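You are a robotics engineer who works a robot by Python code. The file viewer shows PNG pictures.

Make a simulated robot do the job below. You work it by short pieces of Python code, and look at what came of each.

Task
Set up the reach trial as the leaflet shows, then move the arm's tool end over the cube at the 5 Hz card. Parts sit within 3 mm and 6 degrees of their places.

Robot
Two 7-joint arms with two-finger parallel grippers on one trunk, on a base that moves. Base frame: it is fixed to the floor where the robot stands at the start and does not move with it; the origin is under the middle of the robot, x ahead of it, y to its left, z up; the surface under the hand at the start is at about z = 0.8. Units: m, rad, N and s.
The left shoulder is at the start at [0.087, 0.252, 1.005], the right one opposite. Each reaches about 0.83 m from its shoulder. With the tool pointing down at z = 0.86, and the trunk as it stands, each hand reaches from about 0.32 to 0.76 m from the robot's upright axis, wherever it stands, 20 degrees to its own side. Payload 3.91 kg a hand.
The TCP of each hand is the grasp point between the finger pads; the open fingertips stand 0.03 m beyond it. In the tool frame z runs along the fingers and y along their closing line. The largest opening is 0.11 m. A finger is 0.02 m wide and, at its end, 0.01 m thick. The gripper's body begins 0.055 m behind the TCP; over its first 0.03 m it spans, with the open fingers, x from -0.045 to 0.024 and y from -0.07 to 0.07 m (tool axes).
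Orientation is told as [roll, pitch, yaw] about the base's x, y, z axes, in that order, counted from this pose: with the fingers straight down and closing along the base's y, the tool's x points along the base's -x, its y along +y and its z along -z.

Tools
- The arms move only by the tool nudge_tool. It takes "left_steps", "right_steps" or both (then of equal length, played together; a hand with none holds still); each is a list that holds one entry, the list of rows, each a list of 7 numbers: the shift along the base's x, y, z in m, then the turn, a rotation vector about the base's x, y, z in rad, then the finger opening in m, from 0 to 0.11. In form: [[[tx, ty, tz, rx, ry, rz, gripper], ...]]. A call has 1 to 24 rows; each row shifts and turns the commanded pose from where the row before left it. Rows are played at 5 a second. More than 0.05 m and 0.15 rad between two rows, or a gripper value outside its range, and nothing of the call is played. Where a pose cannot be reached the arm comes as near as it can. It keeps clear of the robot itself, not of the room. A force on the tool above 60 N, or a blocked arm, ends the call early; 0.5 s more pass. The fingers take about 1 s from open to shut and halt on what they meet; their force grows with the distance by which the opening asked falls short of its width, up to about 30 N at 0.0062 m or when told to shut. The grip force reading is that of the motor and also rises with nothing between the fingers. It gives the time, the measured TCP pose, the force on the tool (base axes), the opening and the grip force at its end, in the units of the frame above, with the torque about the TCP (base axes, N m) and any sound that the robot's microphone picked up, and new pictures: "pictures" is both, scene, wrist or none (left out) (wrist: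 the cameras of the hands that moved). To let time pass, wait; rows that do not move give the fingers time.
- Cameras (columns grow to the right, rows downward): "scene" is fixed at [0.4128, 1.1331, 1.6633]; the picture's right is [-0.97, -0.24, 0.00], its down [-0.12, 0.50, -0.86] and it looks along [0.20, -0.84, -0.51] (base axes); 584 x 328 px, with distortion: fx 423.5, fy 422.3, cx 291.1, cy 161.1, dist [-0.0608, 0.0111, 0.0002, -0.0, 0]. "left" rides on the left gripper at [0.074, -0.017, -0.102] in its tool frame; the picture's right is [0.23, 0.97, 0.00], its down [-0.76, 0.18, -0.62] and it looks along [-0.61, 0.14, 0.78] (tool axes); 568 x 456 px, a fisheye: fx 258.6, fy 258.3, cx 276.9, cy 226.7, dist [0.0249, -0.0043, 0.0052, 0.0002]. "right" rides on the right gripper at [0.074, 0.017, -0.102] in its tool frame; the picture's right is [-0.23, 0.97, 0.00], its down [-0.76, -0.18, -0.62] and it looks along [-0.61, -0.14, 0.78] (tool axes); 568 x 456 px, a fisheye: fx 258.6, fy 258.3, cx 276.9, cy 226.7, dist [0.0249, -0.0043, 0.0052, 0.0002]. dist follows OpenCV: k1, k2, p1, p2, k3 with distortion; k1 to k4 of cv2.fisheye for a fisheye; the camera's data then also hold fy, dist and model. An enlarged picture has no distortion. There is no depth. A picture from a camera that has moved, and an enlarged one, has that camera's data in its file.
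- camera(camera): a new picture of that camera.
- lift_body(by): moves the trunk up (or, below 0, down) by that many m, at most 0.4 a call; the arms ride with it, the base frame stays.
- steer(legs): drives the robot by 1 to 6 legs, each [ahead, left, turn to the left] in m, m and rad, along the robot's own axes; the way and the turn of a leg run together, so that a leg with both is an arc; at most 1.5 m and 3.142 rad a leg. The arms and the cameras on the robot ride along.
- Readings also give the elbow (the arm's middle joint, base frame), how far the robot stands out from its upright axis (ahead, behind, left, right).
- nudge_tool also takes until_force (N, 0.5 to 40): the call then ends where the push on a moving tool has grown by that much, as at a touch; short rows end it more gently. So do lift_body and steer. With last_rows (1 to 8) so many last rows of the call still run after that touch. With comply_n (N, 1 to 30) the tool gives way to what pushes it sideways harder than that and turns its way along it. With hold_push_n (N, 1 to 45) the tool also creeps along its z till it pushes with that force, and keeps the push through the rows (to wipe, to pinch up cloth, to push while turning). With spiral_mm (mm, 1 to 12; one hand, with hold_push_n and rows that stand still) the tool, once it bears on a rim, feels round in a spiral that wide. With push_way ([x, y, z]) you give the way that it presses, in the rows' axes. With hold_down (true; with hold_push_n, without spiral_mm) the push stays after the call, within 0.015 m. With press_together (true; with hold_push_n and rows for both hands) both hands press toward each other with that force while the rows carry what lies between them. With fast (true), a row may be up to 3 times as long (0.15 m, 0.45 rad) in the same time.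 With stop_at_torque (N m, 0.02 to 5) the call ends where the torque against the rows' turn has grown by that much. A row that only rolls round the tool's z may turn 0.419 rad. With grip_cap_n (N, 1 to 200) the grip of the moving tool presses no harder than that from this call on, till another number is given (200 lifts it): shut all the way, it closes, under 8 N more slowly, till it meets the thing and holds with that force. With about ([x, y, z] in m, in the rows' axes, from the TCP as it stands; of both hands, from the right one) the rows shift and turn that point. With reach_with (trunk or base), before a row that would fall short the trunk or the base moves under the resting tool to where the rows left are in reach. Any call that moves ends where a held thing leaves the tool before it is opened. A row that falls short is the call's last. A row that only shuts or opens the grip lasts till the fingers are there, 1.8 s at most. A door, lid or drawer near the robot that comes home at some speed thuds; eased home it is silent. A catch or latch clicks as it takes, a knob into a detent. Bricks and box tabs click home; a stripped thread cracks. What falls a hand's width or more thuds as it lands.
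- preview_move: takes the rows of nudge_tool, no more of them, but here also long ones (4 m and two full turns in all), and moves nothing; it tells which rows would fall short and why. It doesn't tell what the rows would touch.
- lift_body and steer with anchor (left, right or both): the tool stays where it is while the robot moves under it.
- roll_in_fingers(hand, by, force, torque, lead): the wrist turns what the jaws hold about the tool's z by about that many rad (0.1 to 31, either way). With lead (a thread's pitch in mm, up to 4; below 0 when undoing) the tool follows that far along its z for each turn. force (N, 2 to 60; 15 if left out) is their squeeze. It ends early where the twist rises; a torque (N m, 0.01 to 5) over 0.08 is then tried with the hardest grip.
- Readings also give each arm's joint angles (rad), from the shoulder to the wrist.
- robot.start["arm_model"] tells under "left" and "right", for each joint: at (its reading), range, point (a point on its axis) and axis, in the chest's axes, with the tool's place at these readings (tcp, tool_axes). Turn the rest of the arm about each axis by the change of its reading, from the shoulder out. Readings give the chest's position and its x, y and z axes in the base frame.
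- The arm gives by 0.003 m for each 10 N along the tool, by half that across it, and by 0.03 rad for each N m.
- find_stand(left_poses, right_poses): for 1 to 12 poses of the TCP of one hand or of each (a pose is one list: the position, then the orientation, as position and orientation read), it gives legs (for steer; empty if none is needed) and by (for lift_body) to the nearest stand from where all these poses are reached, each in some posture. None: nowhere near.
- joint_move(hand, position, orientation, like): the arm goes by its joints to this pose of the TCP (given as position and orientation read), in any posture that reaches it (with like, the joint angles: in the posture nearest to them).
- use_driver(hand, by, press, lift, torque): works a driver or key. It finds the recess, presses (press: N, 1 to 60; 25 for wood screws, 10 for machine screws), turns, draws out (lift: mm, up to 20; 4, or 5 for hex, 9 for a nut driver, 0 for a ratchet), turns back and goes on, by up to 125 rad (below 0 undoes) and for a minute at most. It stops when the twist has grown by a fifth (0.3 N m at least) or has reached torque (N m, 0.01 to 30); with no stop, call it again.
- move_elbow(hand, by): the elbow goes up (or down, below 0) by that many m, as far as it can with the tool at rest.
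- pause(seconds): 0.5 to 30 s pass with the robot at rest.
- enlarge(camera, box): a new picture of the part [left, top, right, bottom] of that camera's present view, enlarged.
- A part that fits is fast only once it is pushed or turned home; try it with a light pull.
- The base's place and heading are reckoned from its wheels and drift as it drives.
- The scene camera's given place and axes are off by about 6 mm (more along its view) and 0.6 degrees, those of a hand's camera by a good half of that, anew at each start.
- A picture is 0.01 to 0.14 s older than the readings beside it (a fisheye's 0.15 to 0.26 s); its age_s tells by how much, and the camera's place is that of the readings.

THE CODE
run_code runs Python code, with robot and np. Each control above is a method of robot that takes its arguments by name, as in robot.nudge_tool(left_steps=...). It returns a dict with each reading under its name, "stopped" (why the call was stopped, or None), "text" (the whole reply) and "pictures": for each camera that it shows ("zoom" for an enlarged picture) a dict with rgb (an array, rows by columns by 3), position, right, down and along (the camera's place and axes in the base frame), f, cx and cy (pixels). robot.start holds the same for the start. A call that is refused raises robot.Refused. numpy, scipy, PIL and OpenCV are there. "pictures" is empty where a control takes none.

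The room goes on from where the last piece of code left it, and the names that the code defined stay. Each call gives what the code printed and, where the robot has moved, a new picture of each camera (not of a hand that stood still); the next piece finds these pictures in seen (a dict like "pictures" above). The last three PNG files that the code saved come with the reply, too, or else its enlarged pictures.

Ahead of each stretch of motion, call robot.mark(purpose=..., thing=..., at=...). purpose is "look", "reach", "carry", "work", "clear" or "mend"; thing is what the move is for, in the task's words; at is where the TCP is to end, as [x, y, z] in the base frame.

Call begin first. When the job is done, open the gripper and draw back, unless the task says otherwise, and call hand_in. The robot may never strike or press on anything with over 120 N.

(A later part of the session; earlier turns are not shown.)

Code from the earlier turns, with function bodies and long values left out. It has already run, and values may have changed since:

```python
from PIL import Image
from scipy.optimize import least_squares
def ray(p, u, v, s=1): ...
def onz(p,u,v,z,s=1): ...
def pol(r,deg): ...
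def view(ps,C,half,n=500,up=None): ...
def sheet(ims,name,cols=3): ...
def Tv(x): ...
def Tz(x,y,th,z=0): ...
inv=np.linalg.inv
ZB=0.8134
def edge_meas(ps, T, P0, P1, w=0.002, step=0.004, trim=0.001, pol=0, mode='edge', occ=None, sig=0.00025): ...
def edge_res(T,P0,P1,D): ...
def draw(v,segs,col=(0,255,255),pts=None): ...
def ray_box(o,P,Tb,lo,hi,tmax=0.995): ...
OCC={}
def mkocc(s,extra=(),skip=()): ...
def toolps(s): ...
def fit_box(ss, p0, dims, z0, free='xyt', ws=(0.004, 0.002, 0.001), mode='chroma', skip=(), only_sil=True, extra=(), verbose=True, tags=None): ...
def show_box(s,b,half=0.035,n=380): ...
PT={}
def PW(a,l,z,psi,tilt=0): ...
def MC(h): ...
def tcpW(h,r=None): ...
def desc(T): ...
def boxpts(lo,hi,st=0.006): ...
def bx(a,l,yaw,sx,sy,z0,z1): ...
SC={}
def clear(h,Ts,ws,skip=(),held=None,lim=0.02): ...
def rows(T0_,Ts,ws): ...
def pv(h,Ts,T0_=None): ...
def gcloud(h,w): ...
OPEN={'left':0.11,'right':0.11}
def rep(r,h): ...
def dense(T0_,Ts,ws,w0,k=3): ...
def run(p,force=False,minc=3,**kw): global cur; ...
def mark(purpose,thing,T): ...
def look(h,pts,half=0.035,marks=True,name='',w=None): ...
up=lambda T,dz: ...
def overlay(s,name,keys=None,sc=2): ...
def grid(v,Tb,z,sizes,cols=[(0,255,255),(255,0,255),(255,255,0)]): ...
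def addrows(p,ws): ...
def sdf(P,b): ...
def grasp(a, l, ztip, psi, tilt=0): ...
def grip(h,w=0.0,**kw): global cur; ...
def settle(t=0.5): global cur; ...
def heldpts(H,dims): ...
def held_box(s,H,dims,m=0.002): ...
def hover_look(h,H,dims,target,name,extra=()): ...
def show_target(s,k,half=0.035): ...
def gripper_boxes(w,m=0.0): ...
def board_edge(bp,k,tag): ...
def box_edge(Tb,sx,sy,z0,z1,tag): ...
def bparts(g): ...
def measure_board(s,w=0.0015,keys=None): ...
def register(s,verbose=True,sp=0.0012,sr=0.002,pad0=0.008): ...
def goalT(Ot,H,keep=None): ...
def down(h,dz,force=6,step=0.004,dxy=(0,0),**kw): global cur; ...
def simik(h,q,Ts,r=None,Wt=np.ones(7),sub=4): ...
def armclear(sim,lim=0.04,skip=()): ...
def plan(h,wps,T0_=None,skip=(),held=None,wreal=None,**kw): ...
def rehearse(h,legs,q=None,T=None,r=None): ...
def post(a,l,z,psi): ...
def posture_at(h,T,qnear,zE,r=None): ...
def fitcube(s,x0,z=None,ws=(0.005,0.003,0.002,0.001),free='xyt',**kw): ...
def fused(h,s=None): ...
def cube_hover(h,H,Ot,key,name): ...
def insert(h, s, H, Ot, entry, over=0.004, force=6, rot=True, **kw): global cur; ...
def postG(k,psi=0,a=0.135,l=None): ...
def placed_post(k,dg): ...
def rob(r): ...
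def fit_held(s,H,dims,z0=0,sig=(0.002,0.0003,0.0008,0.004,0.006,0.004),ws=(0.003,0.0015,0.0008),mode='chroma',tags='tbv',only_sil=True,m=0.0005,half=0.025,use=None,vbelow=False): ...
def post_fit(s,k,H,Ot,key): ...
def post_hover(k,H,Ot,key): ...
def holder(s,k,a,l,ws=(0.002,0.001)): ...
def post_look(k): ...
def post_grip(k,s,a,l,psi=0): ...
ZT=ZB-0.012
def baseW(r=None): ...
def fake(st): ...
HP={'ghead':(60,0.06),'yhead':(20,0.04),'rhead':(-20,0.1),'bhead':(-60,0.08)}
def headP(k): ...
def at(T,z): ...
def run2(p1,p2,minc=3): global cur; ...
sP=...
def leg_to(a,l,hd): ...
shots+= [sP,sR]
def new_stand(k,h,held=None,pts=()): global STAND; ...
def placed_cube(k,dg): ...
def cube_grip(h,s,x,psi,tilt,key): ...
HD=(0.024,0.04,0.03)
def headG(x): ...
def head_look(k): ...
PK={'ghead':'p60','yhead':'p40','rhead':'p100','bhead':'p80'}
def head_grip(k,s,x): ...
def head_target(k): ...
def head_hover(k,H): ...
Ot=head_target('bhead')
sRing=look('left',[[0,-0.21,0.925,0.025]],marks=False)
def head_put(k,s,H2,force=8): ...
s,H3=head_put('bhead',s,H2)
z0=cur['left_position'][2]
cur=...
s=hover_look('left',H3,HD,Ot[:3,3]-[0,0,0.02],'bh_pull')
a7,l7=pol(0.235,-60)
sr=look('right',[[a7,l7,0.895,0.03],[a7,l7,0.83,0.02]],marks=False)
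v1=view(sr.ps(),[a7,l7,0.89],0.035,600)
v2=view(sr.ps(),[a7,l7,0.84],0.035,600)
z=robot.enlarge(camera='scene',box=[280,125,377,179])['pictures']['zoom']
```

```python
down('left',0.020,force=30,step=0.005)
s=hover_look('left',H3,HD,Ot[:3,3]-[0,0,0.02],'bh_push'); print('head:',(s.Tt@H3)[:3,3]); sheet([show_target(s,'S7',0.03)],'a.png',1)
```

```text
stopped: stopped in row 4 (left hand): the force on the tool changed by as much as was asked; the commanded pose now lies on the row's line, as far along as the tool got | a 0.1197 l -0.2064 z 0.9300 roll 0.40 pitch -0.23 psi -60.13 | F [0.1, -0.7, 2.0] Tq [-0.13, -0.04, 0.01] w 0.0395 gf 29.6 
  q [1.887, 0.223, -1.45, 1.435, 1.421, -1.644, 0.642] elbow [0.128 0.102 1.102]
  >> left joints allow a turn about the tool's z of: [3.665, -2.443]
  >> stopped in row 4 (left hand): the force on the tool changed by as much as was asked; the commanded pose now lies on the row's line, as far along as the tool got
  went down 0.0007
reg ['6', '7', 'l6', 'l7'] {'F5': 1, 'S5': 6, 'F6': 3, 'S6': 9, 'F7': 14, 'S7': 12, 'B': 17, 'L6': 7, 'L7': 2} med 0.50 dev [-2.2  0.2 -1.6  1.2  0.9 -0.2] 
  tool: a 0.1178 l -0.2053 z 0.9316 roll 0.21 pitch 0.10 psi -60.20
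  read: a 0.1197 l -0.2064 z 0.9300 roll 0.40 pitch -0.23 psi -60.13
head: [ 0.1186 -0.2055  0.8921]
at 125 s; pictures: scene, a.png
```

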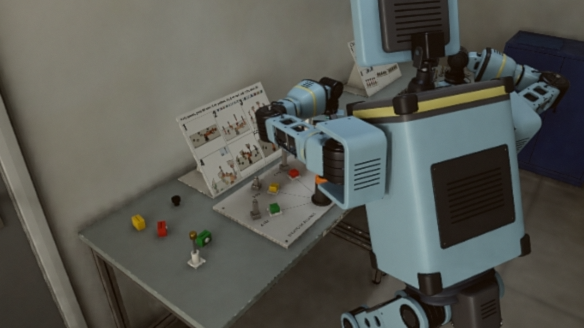

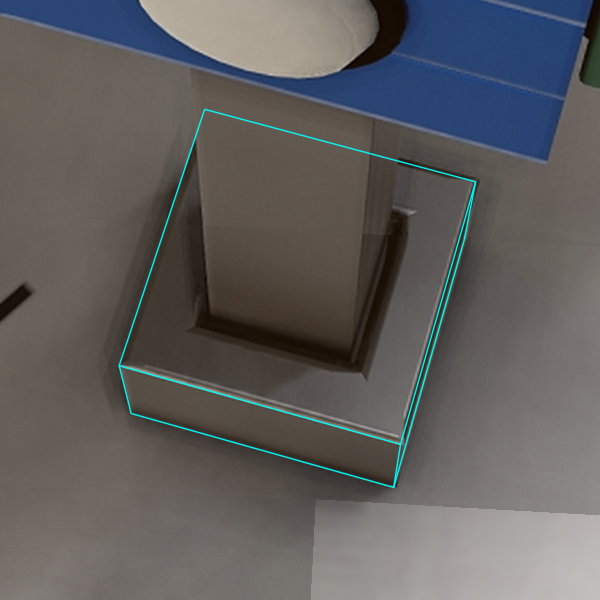

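```python
def placed_head(k):
    dg,h=HP[k]; SC[k]=bx(*pol(0.235,dg),dg,0.024,0.04,ZB+h,ZB+h+0.03); OCC[k]=[(SC[k][0],SC[k][1]-[0.005,0.001,0.001],SC[k][2]+0.001)]
def head_check(k,h='left',s=None):
    dg,hh=HP[k]; Ot=head_target(k)
    if s is None:
        s=look(h,[[*Ot[:2,3],Ot[2,3]+0.015,0.03]],name=k+'_chk'); register(s)
    x,b=fit_box([s],(*Ot[:2,3],np.radians(dg)),HD,Ot[2,3],'xyt',ws=(0.003,0.0015,0.0008),skip=[k,PK[k]]); print('  off',np.round((x[:2]-Ot[:2,3])*1000,1),'mm',round(np.degrees(x[2])-dg,1),'deg')
    return s,x,b
mark('clear','blue head',up(s.Tt,0.05)); grip('left',0.058); settle(); placed_head('bhead'); SC.pop('p80u')
s,x,b=head_check('bhead'); sheet([show_box(s,b,0.035,500)],'a.png',1)
```

```text
stopped: None | a 0.1192 l -0.2063 z 0.9294 roll 0.40 pitch -0.23 psi -60.13 | F [-0.2, 0.1, 0.3] Tq [0.0, 0.02, 0.04] w 0.0584 gf 0.1 
  q [1.885, 0.227, -1.45, 1.443, 1.419, -1.642, 0.648] elbow [0.126 0.104 1.103]
  >> left joints allow a turn about the tool's z of: [3.665, -2.443]
reg ['6', '7', 'l6', 'l7'] {'F6': 3, 'S6': 11, 'F7': 14, 'S7': 10, 'B': 16, 'L6': 3, 'L7': 2} med 0.39 dev [-1.5 -0.8 -2.5 -1.8  0.   1.3] 
  tool: a 0.1171 l -0.2039 z 0.9305 roll 0.27 pitch -0.11 psi -60.16
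[ 0.118  -0.2036] -60.2 [0.024  0.04   0.03   0.8928] n 35 med 0.23
  off [ 0.5 -0.1] mm -0.2 deg
at 126 s; pictures: scene, left, a.png
```

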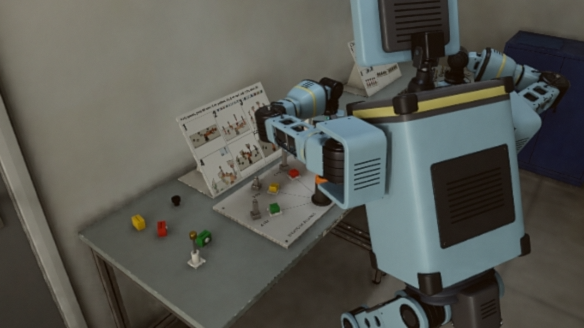

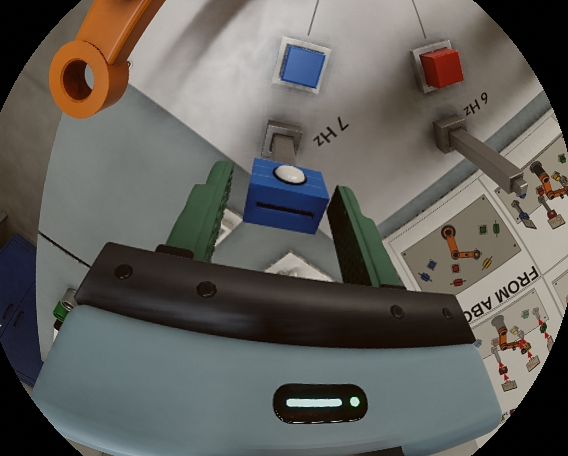

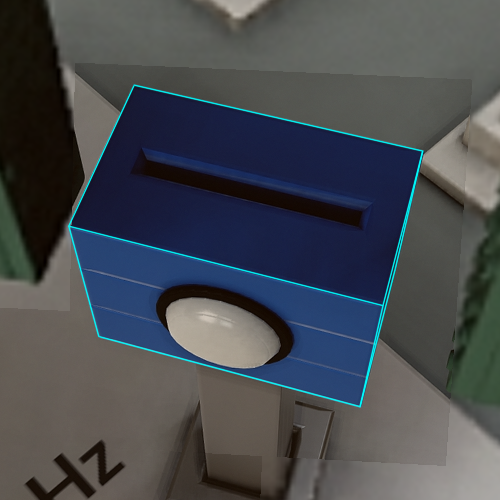

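```python
shots.append(s); s_now=s
sRing2=look('left',[[0,-0.21,0.922,0.025]],marks=False); sRing2.T=s.T
def circ(c,r,z,n=72,T=None):
    t=np.linspace(0,2*np.pi,n+1); P=np.stack([c[0]+r*np.cos(t),c[1]+r*np.sin(t),z+0*t],1)
    return P if T is None else P@T[:3,:3].T+T[:3,3]
def drawc(v,c,r,z,col=(0,255,255),T=None):
    P=circ(c,r,z,T=T); return draw(v,list(zip(P[:-1:2],P[1::2])),col)
def bright(v,g): v['rgb']=np.clip(255*(v['rgb']/255.)**(1/g),0,255).astype(np.uint8); return v
vs=[bright(view(q.ps(),[0,-0.21,0.922],0.028,500),1.3) for q in (sRing,sRing2,shots[1])]
for v in vs:
    drawc(v,(0,-0.21),0.018,0.9295); drawc(v,(0,-0.21),0.009,0.9295,(255,0,255)); drawc(v,(0,-0.21),0.018,0.9115,(255,255,0))
o,d=ray(ortho_src:=shots[0].ps()[0],0,0)
pz=[p_ for p_ in shots[0].ps()]
vS=bright(view(pz,[0.39,0.305,0.815],0.03,500),2.0); vP=view(sP.ps(),[0.125,0.45,0.865],0.06,500); vP2=view(pz,[0.125,0.45,0.865],0.07,500)
sheet(vs+[vS,vP,vP2],'a.png',3)
```

```text
at 126 s; pictures: a.png
```

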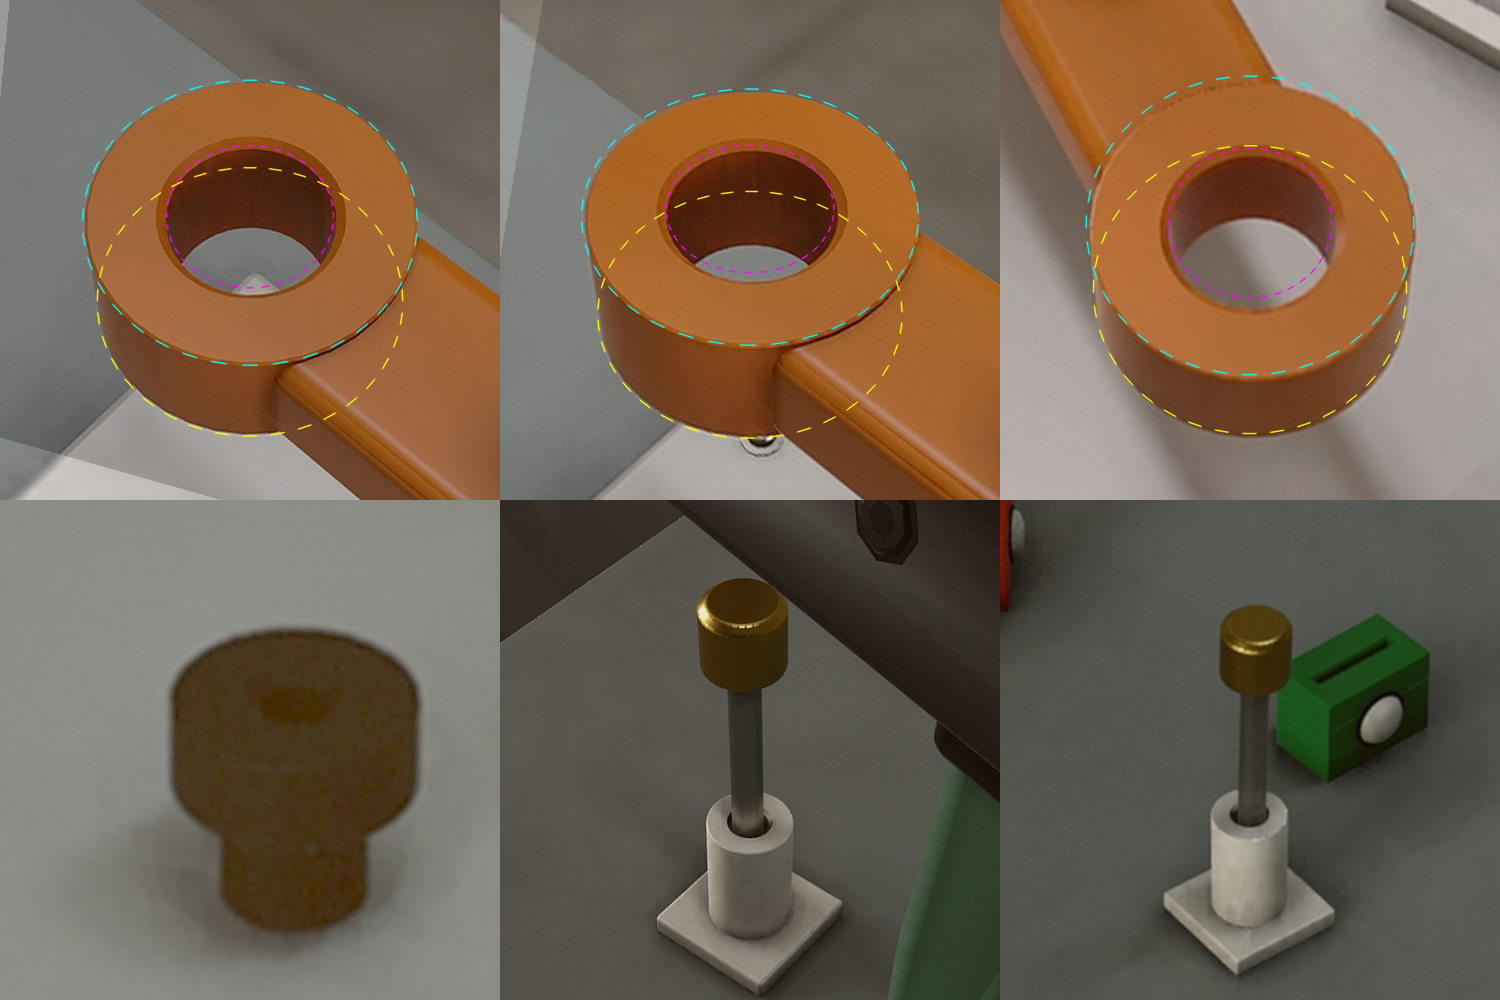

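```python
def cyl_hit(o,P,r,z0,z1):
    t=np.linspace(0.6,0.999,400)[:,None]; Q=o+(P-o)*t
    return ((np.hypot(Q[:,0],Q[:,1])<r-0.0002)&(Q[:,2]>z0+0.0001)&(Q[:,2]<z1-0.0001)).any()
def cyl_feats(cyls,ol,dth=12):
    # features: (i,kind,param); kinds: 't' top arc, 'b' bottom arc, 's' side line
    F=[]; ph=np.arctan2(ol[1],ol[0]); D=np.hypot(ol[0],ol[1])
    for i,(r,z0,z1) in enumerate(cyls):
        al=np.arccos(min(1,r/max(D,1e-6)))
        for t in np.radians(np.arange(0,360,dth)):
            d=abs((t-ph+np.pi)%(2*np.pi)-np.pi)
            if d>al+0.08: F.append((i,'t',t))
            elif d<al-0.08: F.append((i,'b',t))
        n=max(1,int((z1-z0)/0.005))
        for sg in (1,-1):
            for j in range(n): F.append((i,'s',(sg,(j+0.15)/n,(j+0.85)/n)))
    return F
def cyl_seg(cyls,ol,f):
    i,k,p=f; r,z0,z1=cyls[i]
    if k=='s':
        ph=np.arctan2(ol[1],ol[0])+p[0]*np.arccos(min(1,r/np.hypot(ol[0],ol[1]))); c=r*np.array([np.cos(ph),np.sin(ph)])
        return np.r_[c,z0+(z1-z0)*p[1]],np.r_[c,z0+(z1-z0)*p[2]]
    c=np.array([r*np.cos(p),r*np.sin(p),z1 if k=='t' else z0]); tg=np.array([-np.sin(p),np.cos(p),0])*0.0006
    return c-tg,c+tg
def fit_rev(views,T,shape,p0,sigT,sigp,ws=(0.003,0.0015,0.0008),mode='edge',sel=None,verbose=True):
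    # views: list of (ps,Tcam,occ,sigma)
    x=np.zeros(6+len(p0)); p0=np.array(p0,float); sg=np.r_[sigT,sigp]+1e-7
    for it,w in enumerate(ws):
        ob=[]; Tn=T@Tv(x); cy=shape(p0+x[6:])
        for ps,Tc,occ,sd in views:
            ol=(inv(Tn)@Tc)[:3,3]
            for f in cyl_feats(cy,ol):
                if sel is not None and not sel(f): continue
                a,b=cyl_seg(cy,ol,f); m=(a+b)/2; far=ol+(m-ol)*1.25
                if any(cyl_hit(ol,far,*c) for j,c in enumerate(cy) if j!=f[0]): continue
                mm=edge_meas(ps,Tc,(Tn@np.r_[a,1])[:3],(Tn@np.r_[b,1])[:3],w,step=0.02,trim=0,occ=occ,mode=mode)
                if mm: ob.append((Tc,sd,f,mm[0][0]))
        k=3 if it==0 else 1
        def fn(y):
            y=y*sg; Tn=T@Tv(y); Ti=inv(Tn); cy=shape(p0+y[6:]); r=[]
            for Tc,sd,f,d in ob:
                Tl=Ti@Tc; r.append(edge_res(Tl,*cyl_seg(cy,Tl[:3,3],f),d)/sd)
            return np.r_[rob(np.array(r)/k)*k,y/sg]
        so=least_squares(fn,x/sg,max_nfev=30); x=so.x*sg
    Tn=T@Tv(x)
    if verbose: print('rev',Tn[:3,3],'axis',Tn[:3,2],'shape',p0+x[6:],'n',len(ob),'med %.2f'%np.median(np.abs(so.fun[:len(ob)])))
    return Tn,p0+x[6:]
def show_rev(ps,T,cy,half,n=500,g=1.0,up=None,C=None):
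    v=bright(view(ps,(T@[0,0,(cy[0][1]+cy[-1][2])/2,1])[:3] if C is None else C,half,n,up),g)
    for r,z0,z1 in cy: drawc(v,(0,0),r,z0,(255,255,0),T); drawc(v,(0,0),r,z1,T=T)
    return v
def VW(s,skip=(),sd=0.0002): return (s.ps(),s.T,mkocc(s,skip=skip),sd*(2 if s.cam=='scene' else 1))
slv=lambda p:[(p[0],0.0005,p[2]),(p[1],p[2],p[2]+p[3])]
Ts0=Tz(*onz(vS,295,392,ZT)[:2],0,ZT); print(Ts0[:3,3])
Tsl,psl=fit_rev([VW(shots[0])],Ts0,slv,[0.0087,0.015,0.018,0.012],[0.005,0.005,0,0,0,0],[0.001,0.001,0.004,0.004],ws=(0.004,0.002,0.001))
prb=lambda p:[(p[0],p[2]-0.05,p[2]),(p[1],p[2],p[2]+p[3])]
Tpr,ppr=fit_rev([VW(shots[0]),VW(sP),VW(shots[4])],Tz(0.125,0.45,0,ZT),prb,[0.0035,0.01,0.092,0.018],[0.003,0.003,0,0,0,0],[0.001,0.001,0.005,0.004],ws=(0.004,0.002,0.001))
Trg,prg=fit_rev([VW(q,['toy']) for q in (sRing,sRing2,shots[1],shots[2])],Tz(0,-0.21,0,0.929),lambda p:[(p[0],-p[1],0)],[0.018,0.018],[0.002,0.002,0.002,0,0,0],[0.001,0.001],ws=(0.0015,0.0008),mode='chroma')
sheet([show_rev(shots[0].ps(),Tsl,slv(psl),0.03,g=2),show_rev(sP.ps(),Tpr,prb(ppr),0.04),show_rev(shots[0].ps(),Tpr,prb(ppr),0.04)],'a.png',3)
```

```text
[0.379  0.3059 0.8008]
rev [0.379  0.3061 0.8008] axis [0. 0. 1.] shape [0.0089 0.0149 0.017  0.0114] n 45 med 0.10
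rev [0.1236 0.4498 0.8008] axis [0. 0. 1.] shape [0.004  0.0091 0.0888 0.021 ] n 145 med 0.76
rev [-0.0003 -0.2102  0.9288] axis [0. 0. 1.] shape [0.0178 0.018 ] n 111 med 0.47
at 126 s; pictures: a.png
```

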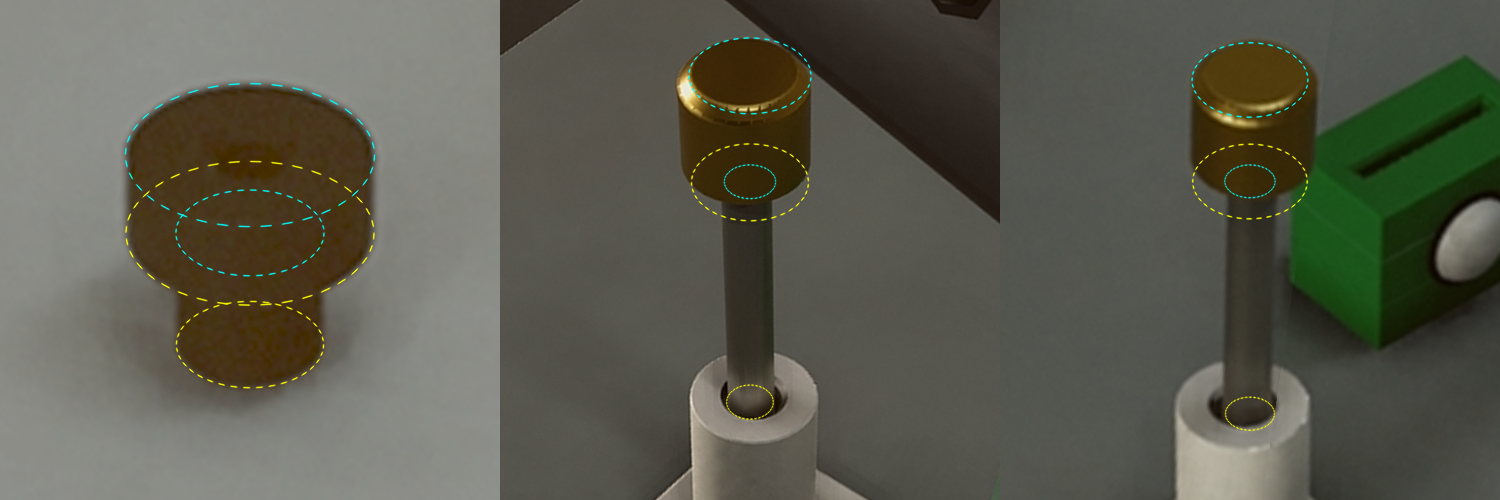

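```python
T_=s_now.Tt.copy(); SC['sleeve']=bx(0.379,0.306,0,0.03,0.03,ZT,ZT+0.029); SC['probe']=bx(0.124,0.45,0,0.021,0.021,ZT,0.913)
def sleeveG(T,psi=0): return PW(T[0,3],T[1,3],ZT+0.0192+0.03,psi)
G=sleeveG(Tsl); mark('reach','sleeve',G)
p=plan('left',[(up(T_,0.055),0.058),(PW(0.27,0.19,0.975,-15),0.05),(at(G,0.94),0.048),(up(G,0.035),0.048)],T0_=T_,rc=0.03)
if run(p):
    settle(); s=look('left',[[0.379,0.306,0.815,0.025]],name='sl_h'); register(s); F=fused('left'); print(desc(F))
    if sum(len(e[2]) for e in s.eo)<25: s.Tt=F; s.T=F@MC('left')
    Tsl2,psl2=fit_rev([VW(s)],Tsl,slv,psl,[0.004,0.004,0,0,0,0],[0.0003,0.0003,0.001,0.001],ws=(0.003,0.0015,0.0008))
    Tsl3,psl3=fit_rev([VW(s),VW(shots[0])],Tsl2,slv,psl2,[0.004,0.004,0,0,0,0],[0.0003,0.0003,0.001,0.001],ws=(0.0015,0.0008))
    sheet([show_rev(s.ps(),Tsl2,slv(psl2),0.025,600,g=2.2),bright(view(s.ps(),Tsl2[:3,3]+[0,0,0.015],0.025,600),2.2)],'a.png',2)
```

```text
16 rows; every row is in reach ; clearance {'fing/bhead': (8.5, 0), 'body/leaf': (16.2, 39)} arm {} elbow end [0.089 0.408 1.107] tight joints {}
stopped: None | a 0.3824 l 0.3072 z 0.8833 roll -0.11 pitch 0.17 psi 0.09 | F [-0.3, 0.1, -0.7] Tq [0.03, 0.02, -0.01] w 0.0478 gf 0.1 
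  q [1.676, 1.15, -1.307, 1.084, 1.475, -1.471, 0.414] elbow [0.088 0.404 1.11 ]
  >> left joints allow a turn about the tool's z of: [3.316, -2.443]
reg [] {}  dev [0. 0. 0. 0. 0. 0.] 
  tool: a 0.3812 l 0.3071 z 0.8832 roll -0.23 pitch 0.14 psi -0.14
a 0.3816 l 0.3064 z 0.8839 roll -0.18 pitch 0.13 psi -0.06
rev [0.3802 0.3046 0.8008] axis [0. 0. 1.] shape [0.0089 0.0148 0.0173 0.0116] n 36 med 0.09
rev [0.381  0.3048 0.8008] axis [-0.  0.  1.] shape [0.0095 0.015  0.0156 0.0113] n 74 med 0.37
at 130 s; pictures: scene, left, a.png
```

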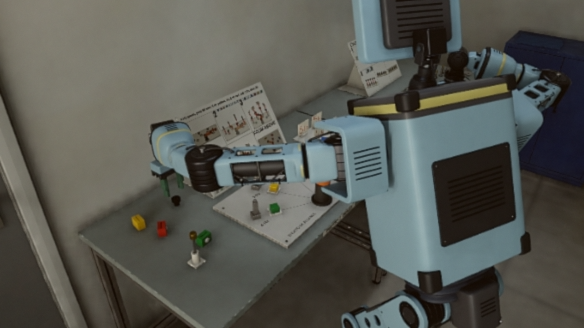

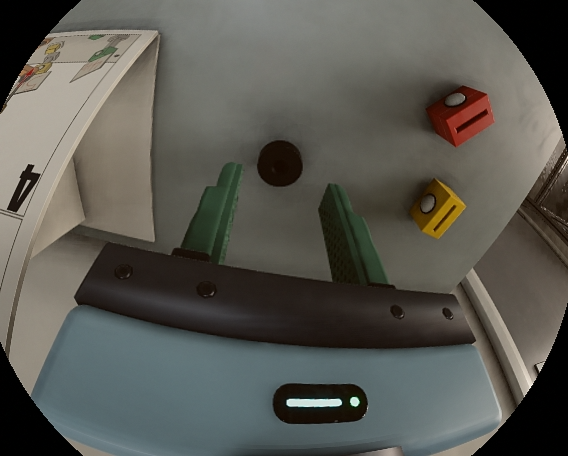

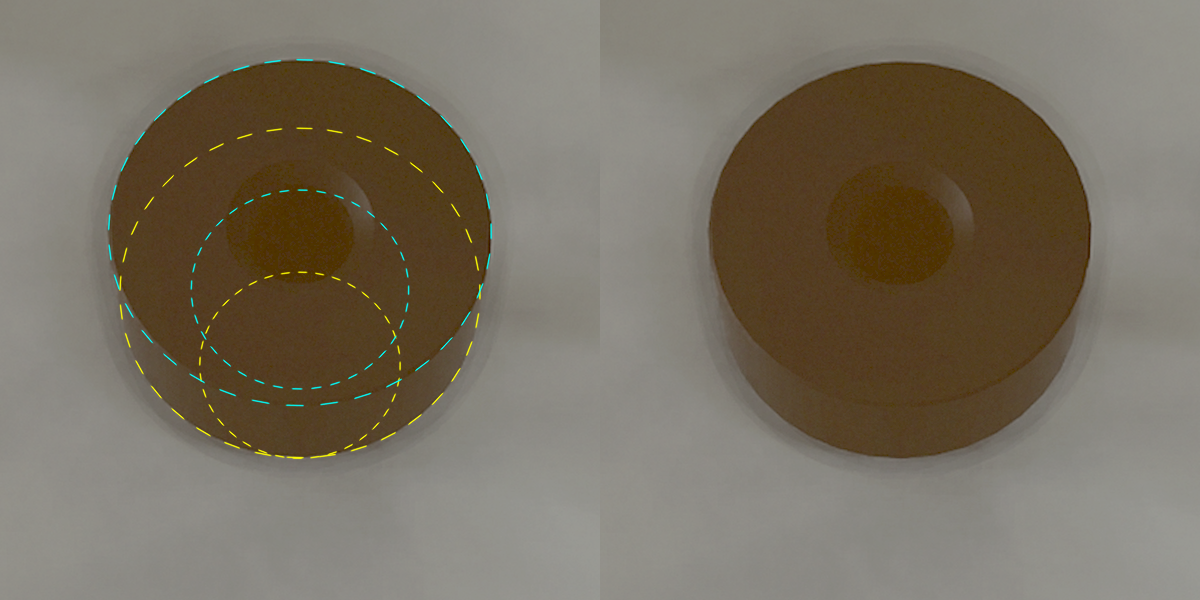

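```python
psl=np.array([0.0087,0.0149,0.0173,0.0117])
G=PW(Tsl2[0,3],Tsl2[1,3],ZT+0.0195+0.03,0); p=plan('left',[(G,0.048)],T0_=s.Tt,vmax=0.025,nmin=3)
run(p); settle(); s2=look('left',[[*Tsl2[:2,3],0.82,0.025]],marks=False); s2.Tt=G; s2.T=G@MC('left'); print(desc(fused('left')),'|',desc(G))
Tq,_=fit_rev([VW(s2)],Tsl2,slv,psl,[0.003,0.003,0.0015,0,0,0],[0,0,0,0],ws=(0.003,0.0015,0.0008))
H=inv(G)@Tq; print('in hand',H[:3,3]); sheet([show_rev(s2.ps(),Tq,slv(psl),0.03,400,g=2.2)],'b.png',1)
SV=(0.03,0.03,0.029)
def sleeve_hover(H):
    settle(); s=hover_look('left',H,SV,[0,-0.21,0.925],'sl_ring'); Tc=MC('left'); bl=[(np.eye(4),lo,hi) for lo,hi in gripper_boxes(s.w+0.002,0.001)]
    occ=lambda o,C:any(ray_box(o,C,*b) for b in bl)
    H2,_=fit_rev([(toolps(s),Tc,occ,0.0002)],H,slv,psl,[0.002,0.0004,0.0008,0.004,0.01,0],[0,0,0,0],ws=(0.002,0.001,0.0006))
    OCC['held']=[held_box(s,H2@Tz(0,0,0,0.016),(0.03,0.03,0.013),0.001),held_box(s,H2,(0.018,0.018,0.018),0.001)]
    Tr,_=fit_rev([VW(s,['toy'])],Trg,lambda p:[(p[0],-p[1],0)],prg,[0.002,0.002,0.0005,0,0,0],[0,0],ws=(0.002,0.001,0.0006),mode='chroma'); OCC.pop('held')
    print('sleeve foot',(s.Tt@H2)[:3,3],'ring',Tr[:3,3])
    v=show_rev(s.ps(),Tr,[(prg[0],-prg[1],0)],0.03,600,g=1.4); drawc(v,(0,0),0.0101,0,(255,0,255),Tr)
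    sheet([show_rev(toolps(s),H2,slv(psl),0.025,600,g=2.2,up=[0,0,-1.]),v],'a.png',2); return s,H2,Tr
if abs(H[1,3])<0.002 and 0.026<grip('left')<0.031:
    H[1,3]=0; SC.pop('sleeve')
    Ot=Tz(Trg[0,3],Trg[1,3],np.radians(-60),Trg[2,3]-psl[2]); Gp=Ot@inv(H); mark('carry','sleeve',Gp)
    hp_=np.vstack([heldpts(H@Tz(0,0,0,0.0173),(0.028,0.028,0.012)),heldpts(H,(0.017,0.017,0.017))])
    p=plan('left',[(at(G,0.95),0),(PW(0.25,0.19,0.99,-12),0),(at(Gp,1.025),0),(up(Gp,0.042),0)],T0_=G,held=hp_,wreal=0.03,rc=0.025,skip=['table'])
    if run(p): s,H2,Tr=sleeve_hover(H)
```

```text
3 rows; every row is in reach ; clearance {'fing/sleeve': (7.6, 8), 'fing/table': (19.4, 8)} arm {} elbow end [0.091 0.397 1.096] tight joints {}
stopped: None | a 0.3804 l 0.3050 z 0.8490 roll -0.17 pitch 0.29 psi -0.02 | F [-0.6, 0.6, -0.2] Tq [0.01, 0.0, -0.01] w 0.0478 gf 0.1 
  q [1.648, 1.134, -1.37, 1.063, 1.504, -1.386, 0.412] elbow [0.09  0.401 1.101]
  >> left joints allow a turn about the tool's z of: [3.316, -2.443]
a 0.3797 l 0.3045 z 0.8492 roll -0.15 pitch 0.19 psi -0.05 | a 0.3802 l 0.3046 z 0.8503 roll 0.00 pitch 0.00 psi 0.00
rev [0.3812 0.3049 0.8005] axis [-0.  0.  1.] shape [0.0087 0.0149 0.0173 0.0117] n 37 med 0.11
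in hand [-0.001   0.0004  0.0498]
stopped: None | a 0.3804 l 0.3047 z 0.8491 roll -0.06 pitch 0.06 psi 0.38 | F [1.0, 0.2, 0.1] Tq [0.0, 0.02, -0.03] w 0.0287 gf 29.9 
  q [1.648, 1.134, -1.368, 1.063, 1.503, -1.386, 0.419] elbow [0.09  0.401 1.101]
  >> left joints allow a turn about the tool's z of: [3.316, -2.443]
18 rows; every row is in reach ; clearance {'held/knob': (19.7, 47)} arm {} elbow end [0.116 0.072 1.142] tight joints {}
stopped: None | a -0.0006 l -0.2112 z 1.0035 roll 0.00 pitch -0.06 psi -59.78 | F [-0.5, 0.3, -1.0] Tq [-0.01, -0.02, 0.01] w 0.0287 gf 29.3 
  q [2.004, 0.127, -1.443, 1.691, 1.578, -1.698, 1.012] elbow [0.115 0.074 1.154]
  >> left joints allow a turn about the tool's z of: [4.014, -1.92]
reg ['6', '7', 'l5', 'l6'] {'F5': 3, 'S5': 13, 'F6': 2, 'S6': 12, 'F7': 2, 'S7': 9, 'B': 17, 'L5': 4, 'L6': 4} med 0.31 dev [-1.6 -0.6 -2.  -0.1  2.7  1.2] 
  tool: a -0.0031 l -0.2099 z 1.0042 roll 0.06 pitch -0.02 psi -59.84
  read: a -0.0006 l -0.2110 z 1.0036 roll 0.00 pitch -0.06 psi -59.78
rev [-0.0012  0.0001  0.0501] axis [ 0.0024 -0.0001 -1.    ] shape [0.0087 0.0149 0.0173 0.0117] n 30 med 0.11
rev [-0.0002 -0.21    0.9289] axis [0. 0. 1.] shape [0.0178 0.018 ] n 12 med 0.13
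sleeve foot [-0.0024 -0.2108  0.9542] ring [-0.0002 -0.21    0.9289]
at 137 s; pictures: scene, left, b.png, a.png
```

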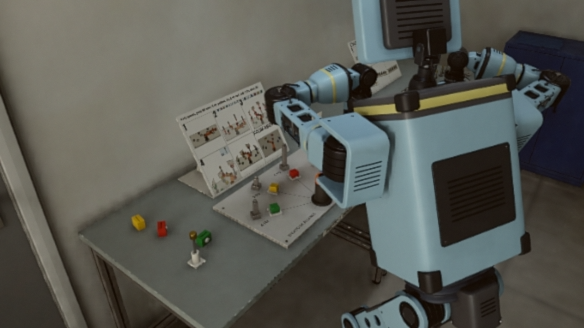

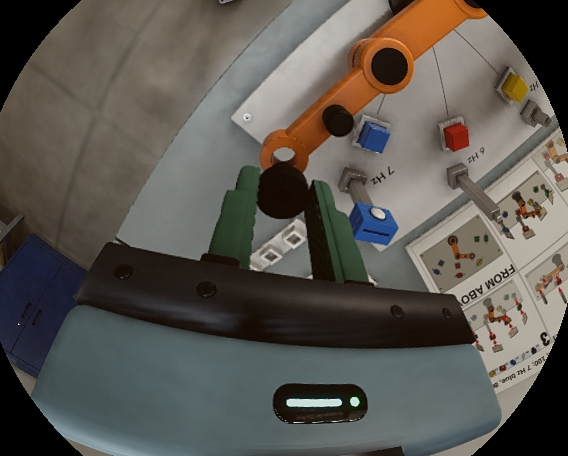

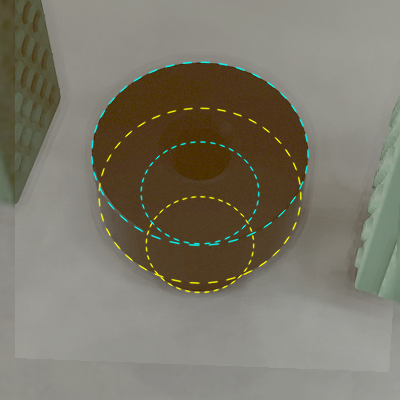

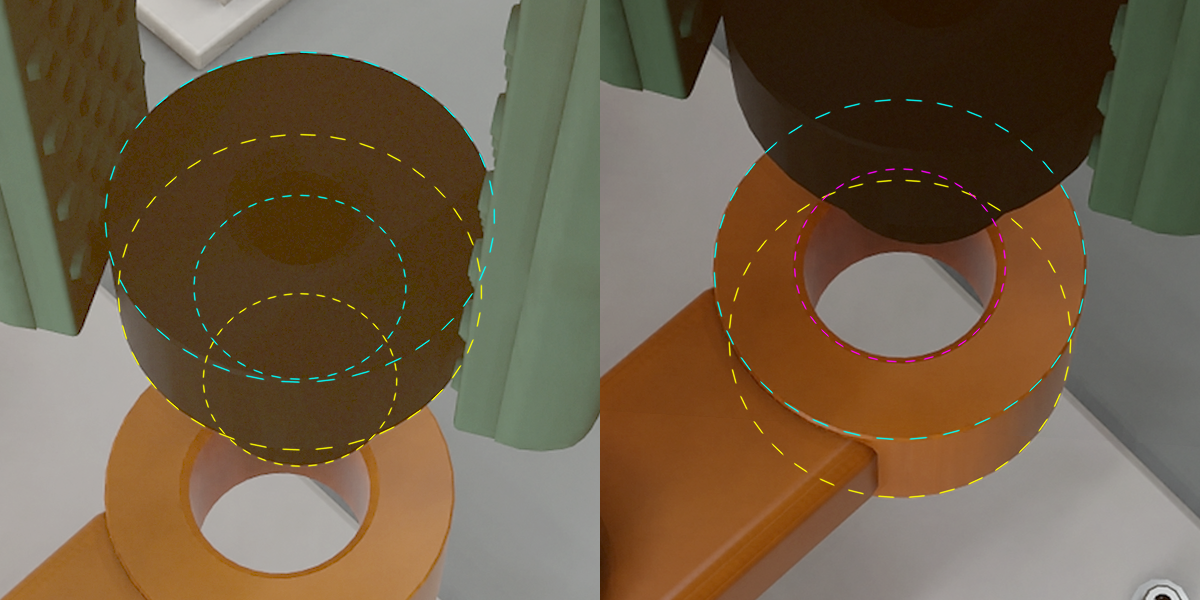

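```python
shots.append(s)
Ot=Tz(Tr[0,3],Tr[1,3],np.radians(-60),Tr[2,3]-psl[2]); print(clear('left',[Ot@inv(H2)],0.042))
left_=insert('left',s,H2,Ot,0.0173,over=0.007,force=10,rot=False)
s=hover_look('left',H2,SV,[0,-0.21,0.925],'sl_in'); print('foot',(s.Tt@H2)[:3,3],'target',Ot[:3,3])
sheet([show_rev(s.ps(),Ot,slv(psl),0.03,600,g=1.8)],'a.png',1)
```

```text
{'fing/toyfore': (1.7, 0), 'fing/toyring': (1.9, 0), 'fing/knob': (18.9, 0)}
stopped: stopped in row 10 (left hand): the force on the tool changed by as much as was asked; the commanded pose now lies on the row's line, as far along as the tool got | a 0.0008 l -0.2101 z 0.9610 roll 0.00 pitch -0.17 psi -59.73 | F [-0.6, 0.3, 1.6] Tq [-0.03, 0.0, 0.06] w 0.0287 gf 30.1 
  q [1.944, 0.14, -1.506, 1.7, 1.511, -1.634, 1.007] elbow [0.117 0.075 1.135]
  >> left joints allow a turn about the tool's z of: [4.014, -2.094]
  >> heard: snap
  >> stopped in row 10 (left hand): the force on the tool changed by as much as was asked; the commanded pose now lies on the row's line, as far along as the tool got
  went down 0.0426 of expected 0.0426
reg ['6', '7', 'l5', 'l6'] {'F5': 3, 'S5': 13, 'F6': 2, 'S6': 12, 'S7': 5, 'B': 15, 'L5': 2, 'L6': 2} med 0.38 dev [-3.  -0.3 -3.5 -1.1  2.4  0.3] 
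  tool: a -0.0011 l -0.2092 z 0.9617 roll 0.05 pitch -0.07 psi -59.74
  read: a 0.0008 l -0.2101 z 0.9610 roll 0.00 pitch -0.17 psi -59.73
foot [-0.0004 -0.2103  0.9116] target [-0.0002 -0.21    0.9116]
at 140 s; pictures: scene, left, a.png
```

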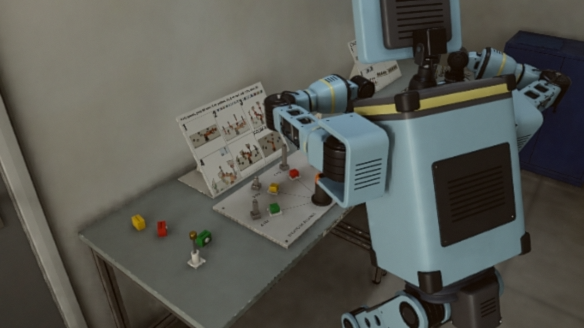

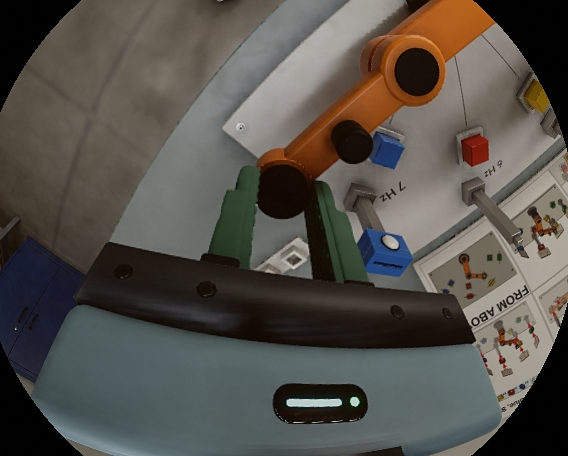

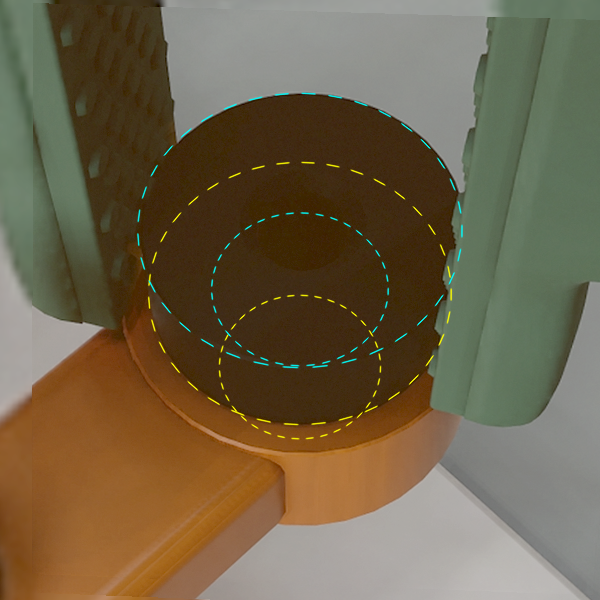

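```python
def pull(h,dz=0.003):
    global cur
    z0=cur[h+'_position'][2]; w=OPEN[h]
    cur=robot.nudge_tool(**{h+'_steps':[[[0,0,dz,0,0,0,w]]+[[0,0,0,0,0,0,w]]*3]}); rep(cur,h); print('  rose %.4f'%(cur[h+'_position'][2]-z0)); return cur[h+'_wrist_force'][2]
shots.append(s); mark('work','sleeve',s.Tt)
fz=pull('left',0.003)
```

```text
stopped: None | a 0.0007 l -0.2103 z 0.9649 roll -0.06 pitch -0.17 psi -59.78 | F [-0.3, -1.1, 0.3] Tq [-0.05, -0.01, 0.0] w 0.0287 gf 30.3 
  q [1.948, 0.141, -1.501, 1.703, 1.517, -1.637, 1.009] elbow [0.117 0.078 1.134]
  >> left joints allow a turn about the tool's z of: [4.014, -2.094]
  >> heard: pop
  rose 0.0039
at 141 s; pictures: scene, left
```

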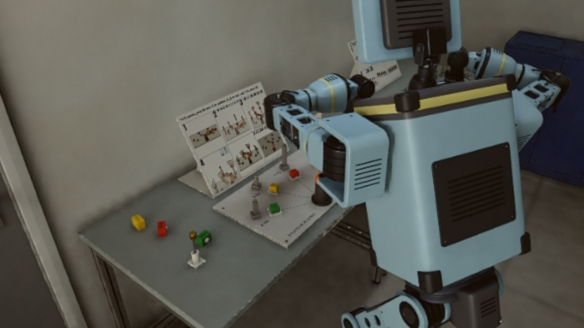

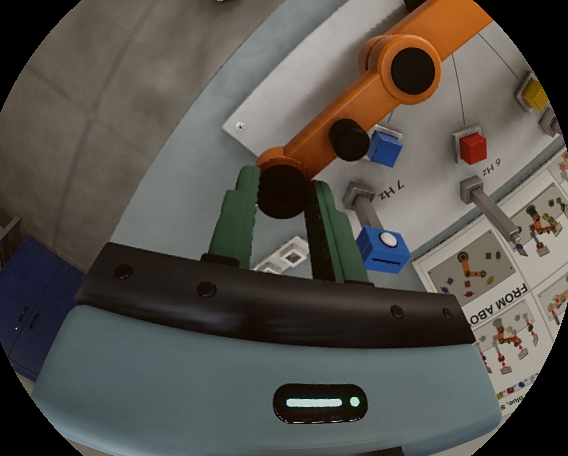

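```python
mark('mend','sleeve',s.Tt)
cur=robot.nudge_tool(left_steps=[[[0,0,0.009,0,0,0,0],[0,0,0.008,0,0,0,0]]]); rep(cur,'left')
s,H2,Tr=sleeve_hover(H2)
Ot=Tz(Tr[0,3],Tr[1,3],np.radians(-60),Tr[2,3]-psl[2])
```

```text
stopped: None | a 0.0007 l -0.2092 z 0.9805 roll 0.00 pitch -0.17 psi -59.78 | F [-0.3, -0.8, 0.6] Tq [0.03, 0.0, -0.01] w 0.0287 gf 29.7 
  q [1.97, 0.14, -1.475, 1.705, 1.543, -1.663, 1.012] elbow [0.116 0.077 1.143]
  >> left joints allow a turn about the tool's z of: [4.014, -1.92]
reg ['6', '7', 'l5', 'l6'] {'F5': 3, 'S5': 13, 'F6': 2, 'S6': 12, 'F7': 1, 'S7': 8, 'B': 15, 'L5': 3, 'L6': 3} med 0.36 dev [-2.7  0.1 -3.8 -0.6  3.6 -0.1] 
  tool: a -0.0015 l -0.2078 z 0.9813 roll 0.04 pitch -0.02 psi -59.79
  read: a 0.0008 l -0.2094 z 0.9801 roll 0.00 pitch -0.06 psi -59.78
rev [-0.0012  0.0001  0.05  ] axis [ 0.0047  0.0005 -1.    ] shape [0.0087 0.0149 0.0173 0.0117] n 31 med 0.12
rev [-0.0009 -0.2102  0.9288] axis [0. 0. 1.] shape [0.0178 0.018 ] n 8 med 0.05
sleeve foot [-0.0007 -0.2089  0.9313] ring [-0.0009 -0.2102  0.9288]
at 142 s; pictures: scene, left, a.png
```

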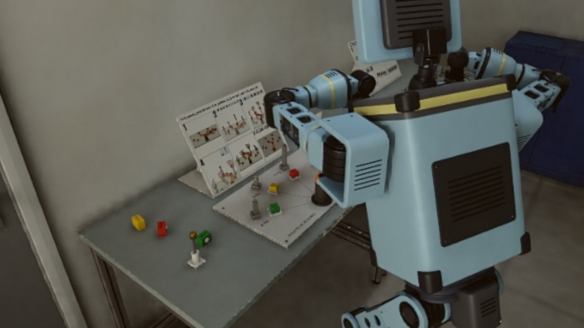

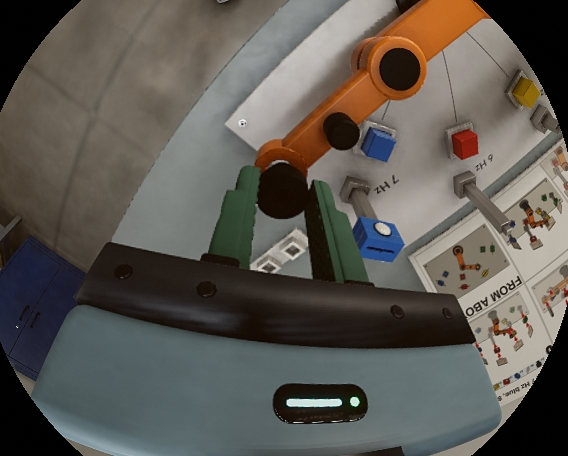

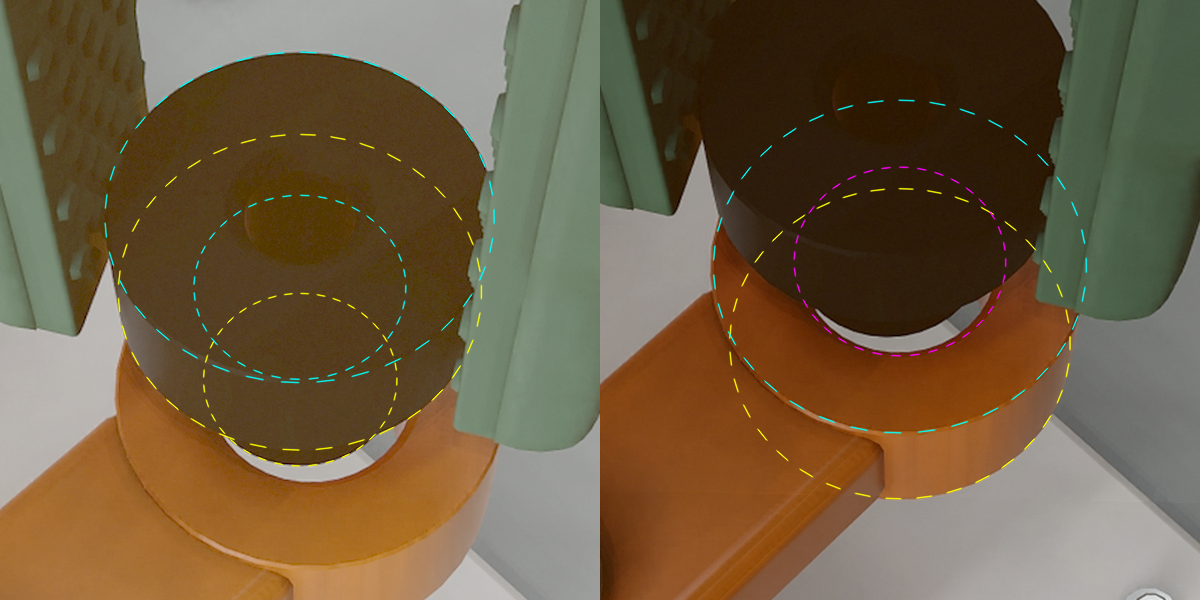

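```python
Ot=Tz(-0.0005,-0.2100,np.radians(-60),Tr[2,3]-psl[2])
left_=insert('left',s,H2,Ot,0.0173,over=0.012,force=18,rot=False)
settle(); rep(cur,'left')
s=hover_look('left',H2,SV,[0,-0.21,0.925],'sl_in'); print('foot',(s.Tt@H2)[:3,3],'target',Ot[:3,3])
sheet([show_rev(s.ps(),Ot,slv(psl),0.03,500,g=1.8)],'a.png',1)
```

```text
stopped: stopped in row 8 (left hand): the force on the tool changed by as much as was asked; the commanded pose now lies on the row's line, as far along as the tool got | a 0.0006 l -0.2101 z 0.9606 roll 0.00 pitch -0.06 psi -59.73 | F [0.9, 0.4, -0.1] Tq [0.03, 0.0, 0.01] w 0.0287 gf 30.1 
  q [1.936, 0.14, -1.497, 1.698, 1.504, -1.642, 1.005] elbow [0.115 0.074 1.129]
  >> left joints allow a turn about the tool's z of: [4.014, -2.094]
  >> heard: snap
  >> stopped in row 8 (left hand): the force on the tool changed by as much as was asked; the commanded pose now lies on the row's line, as far along as the tool got
  went down 0.0195 of expected 0.0198
stopped: None | a 0.0006 l -0.2101 z 0.9606 roll 0.00 pitch -0.06 psi -59.73 | F [-0.2, -0.2, -0.2] Tq [0.01, -0.03, 0.02] w 0.0287 gf 30.1 
  q [1.936, 0.14, -1.497, 1.698, 1.504, -1.642, 1.005] elbow [0.115 0.074 1.129]
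reg ['6', '7', 'l5', 'l6'] {'F5': 3, 'S5': 13, 'F6': 2, 'S6': 12, 'S7': 5, 'B': 15, 'L5': 2, 'L6': 2} med 0.35 dev [-1.6 -0.9 -2.5 -1.7  3.5  0.5] 
  tool: a -0.0006 l -0.2094 z 0.9615 roll 0.06 pitch 0.03 psi -59.77
  read: a 0.0006 l -0.2101 z 0.9606 roll 0.00 pitch -0.06 psi -59.73
foot [ 0.0001 -0.2103  0.9115] target [-0.0005 -0.21    0.9115]
at 145 s; pictures: scene, left, a.png
```

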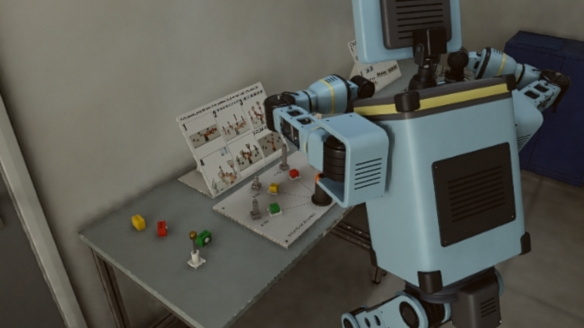

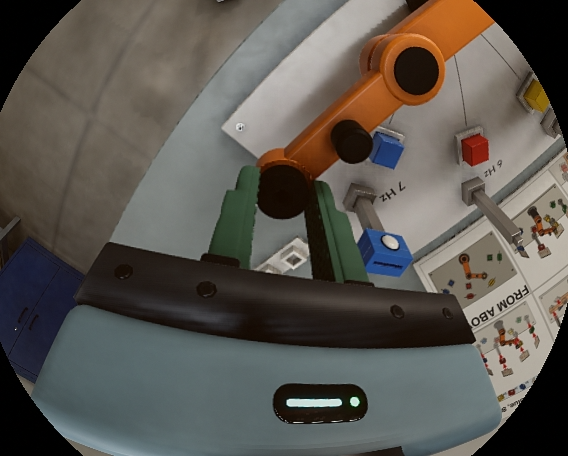

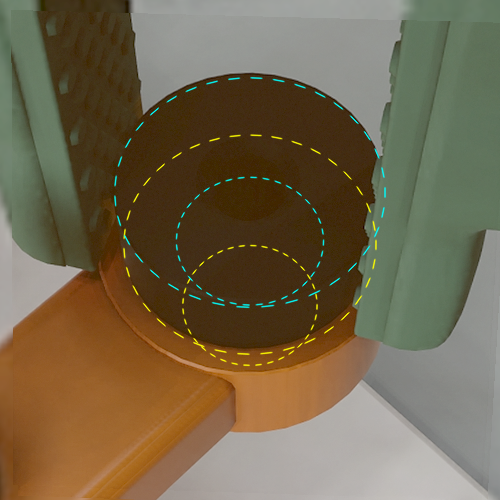

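```python
mark('work','sleeve',s.Tt); fz=pull('left',0.001)
```

```text
stopped: None | a 0.0006 l -0.2101 z 0.9606 roll 0.00 pitch -0.06 psi -59.73 | F [-0.2, 0.2, -1.8] Tq [0.02, -0.01, -0.01] w 0.0287 gf 30.2 
  q [1.936, 0.14, -1.496, 1.698, 1.504, -1.644, 1.005] elbow [0.115 0.074 1.129]
  >> left joints allow a turn about the tool's z of: [4.014, -2.094]
  rose 0.0000
at 146 s; pictures: scene
```

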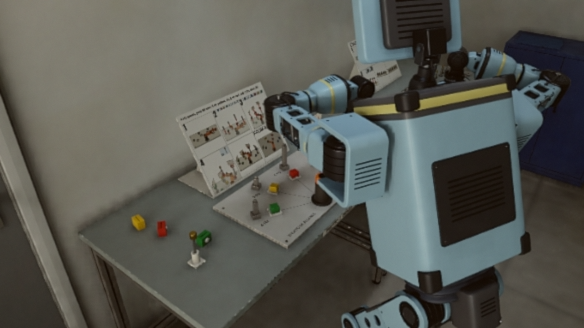

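```python
shots.append(s); T_=s.Tt.copy(); mark('clear','sleeve',up(T_,0.05)); grip('left',0.044)
SC['sleeve']=bx(0,-0.21,0,0.03,0.03,0.929,0.941)
G=headG(PT['rhead']); mark('reach','red head',G)
p=plan('left',[(up(T_,0.05),0.044),(PW(0.12,0.05,1.0,-12),0.052),(at(G,0.945),0.058),(up(G,0.045),0.058)],T0_=T_,rc=0.025)
if run(p,minc=1): s,x=head_look('rhead')
```

```text
stopped: None | a 0.0017 l -0.2121 z 0.9618 roll 0.00 pitch -0.06 psi -59.73 | F [0.0, -1.0, 0.4] Tq [0.0, -0.01, 0.03] w 0.0437 gf 0.1 
  q [1.937, 0.138, -1.496, 1.698, 1.506, -1.644, 1.005] elbow [0.114 0.072 1.128]
  >> left joints allow a turn about the tool's z of: [4.014, -2.094]
19 rows; every row is in reach ; clearance {'fing/sleeve': (6.9, 0), 'fing/toyring': (9.9, 0), 'fing/toyfore': (10.5, 0), 'fing/knob': (19.4, 3)} arm {} elbow end [0.01  0.489 1.142] tight joints {}
stopped: None | a 0.3057 l 0.4244 z 0.8840 roll 0.11 pitch 0.00 psi 52.52 | F [0.4, 0.7, 0.0] Tq [-0.01, 0.0, -0.04] w 0.0582 gf 0.0 
  q [1.562, 1.517, -1.346, 1.342, 1.599, -1.351, 1.23] elbow [0.015 0.487 1.14 ]
  >> left joints allow a turn about the tool's z of: [4.189, -1.745]
reg [] {}  dev [0. 0. 0. 0. 0. 0.] 
  tool: a 0.3052 l 0.4242 z 0.8829 roll -0.04 pitch 0.03 psi 52.44
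a 0.3053 l 0.4242 z 0.8834 roll 0.03 pitch 0.03 psi 52.49
[0.3048 0.4232] 52.9 [0.024  0.04   0.03   0.8008] n 35 med 0.84
[0.3051 0.4238] 52.3 [0.024  0.04   0.03   0.7994] n 35 med 0.14
at 151 s; pictures: scene, left, a.png
```

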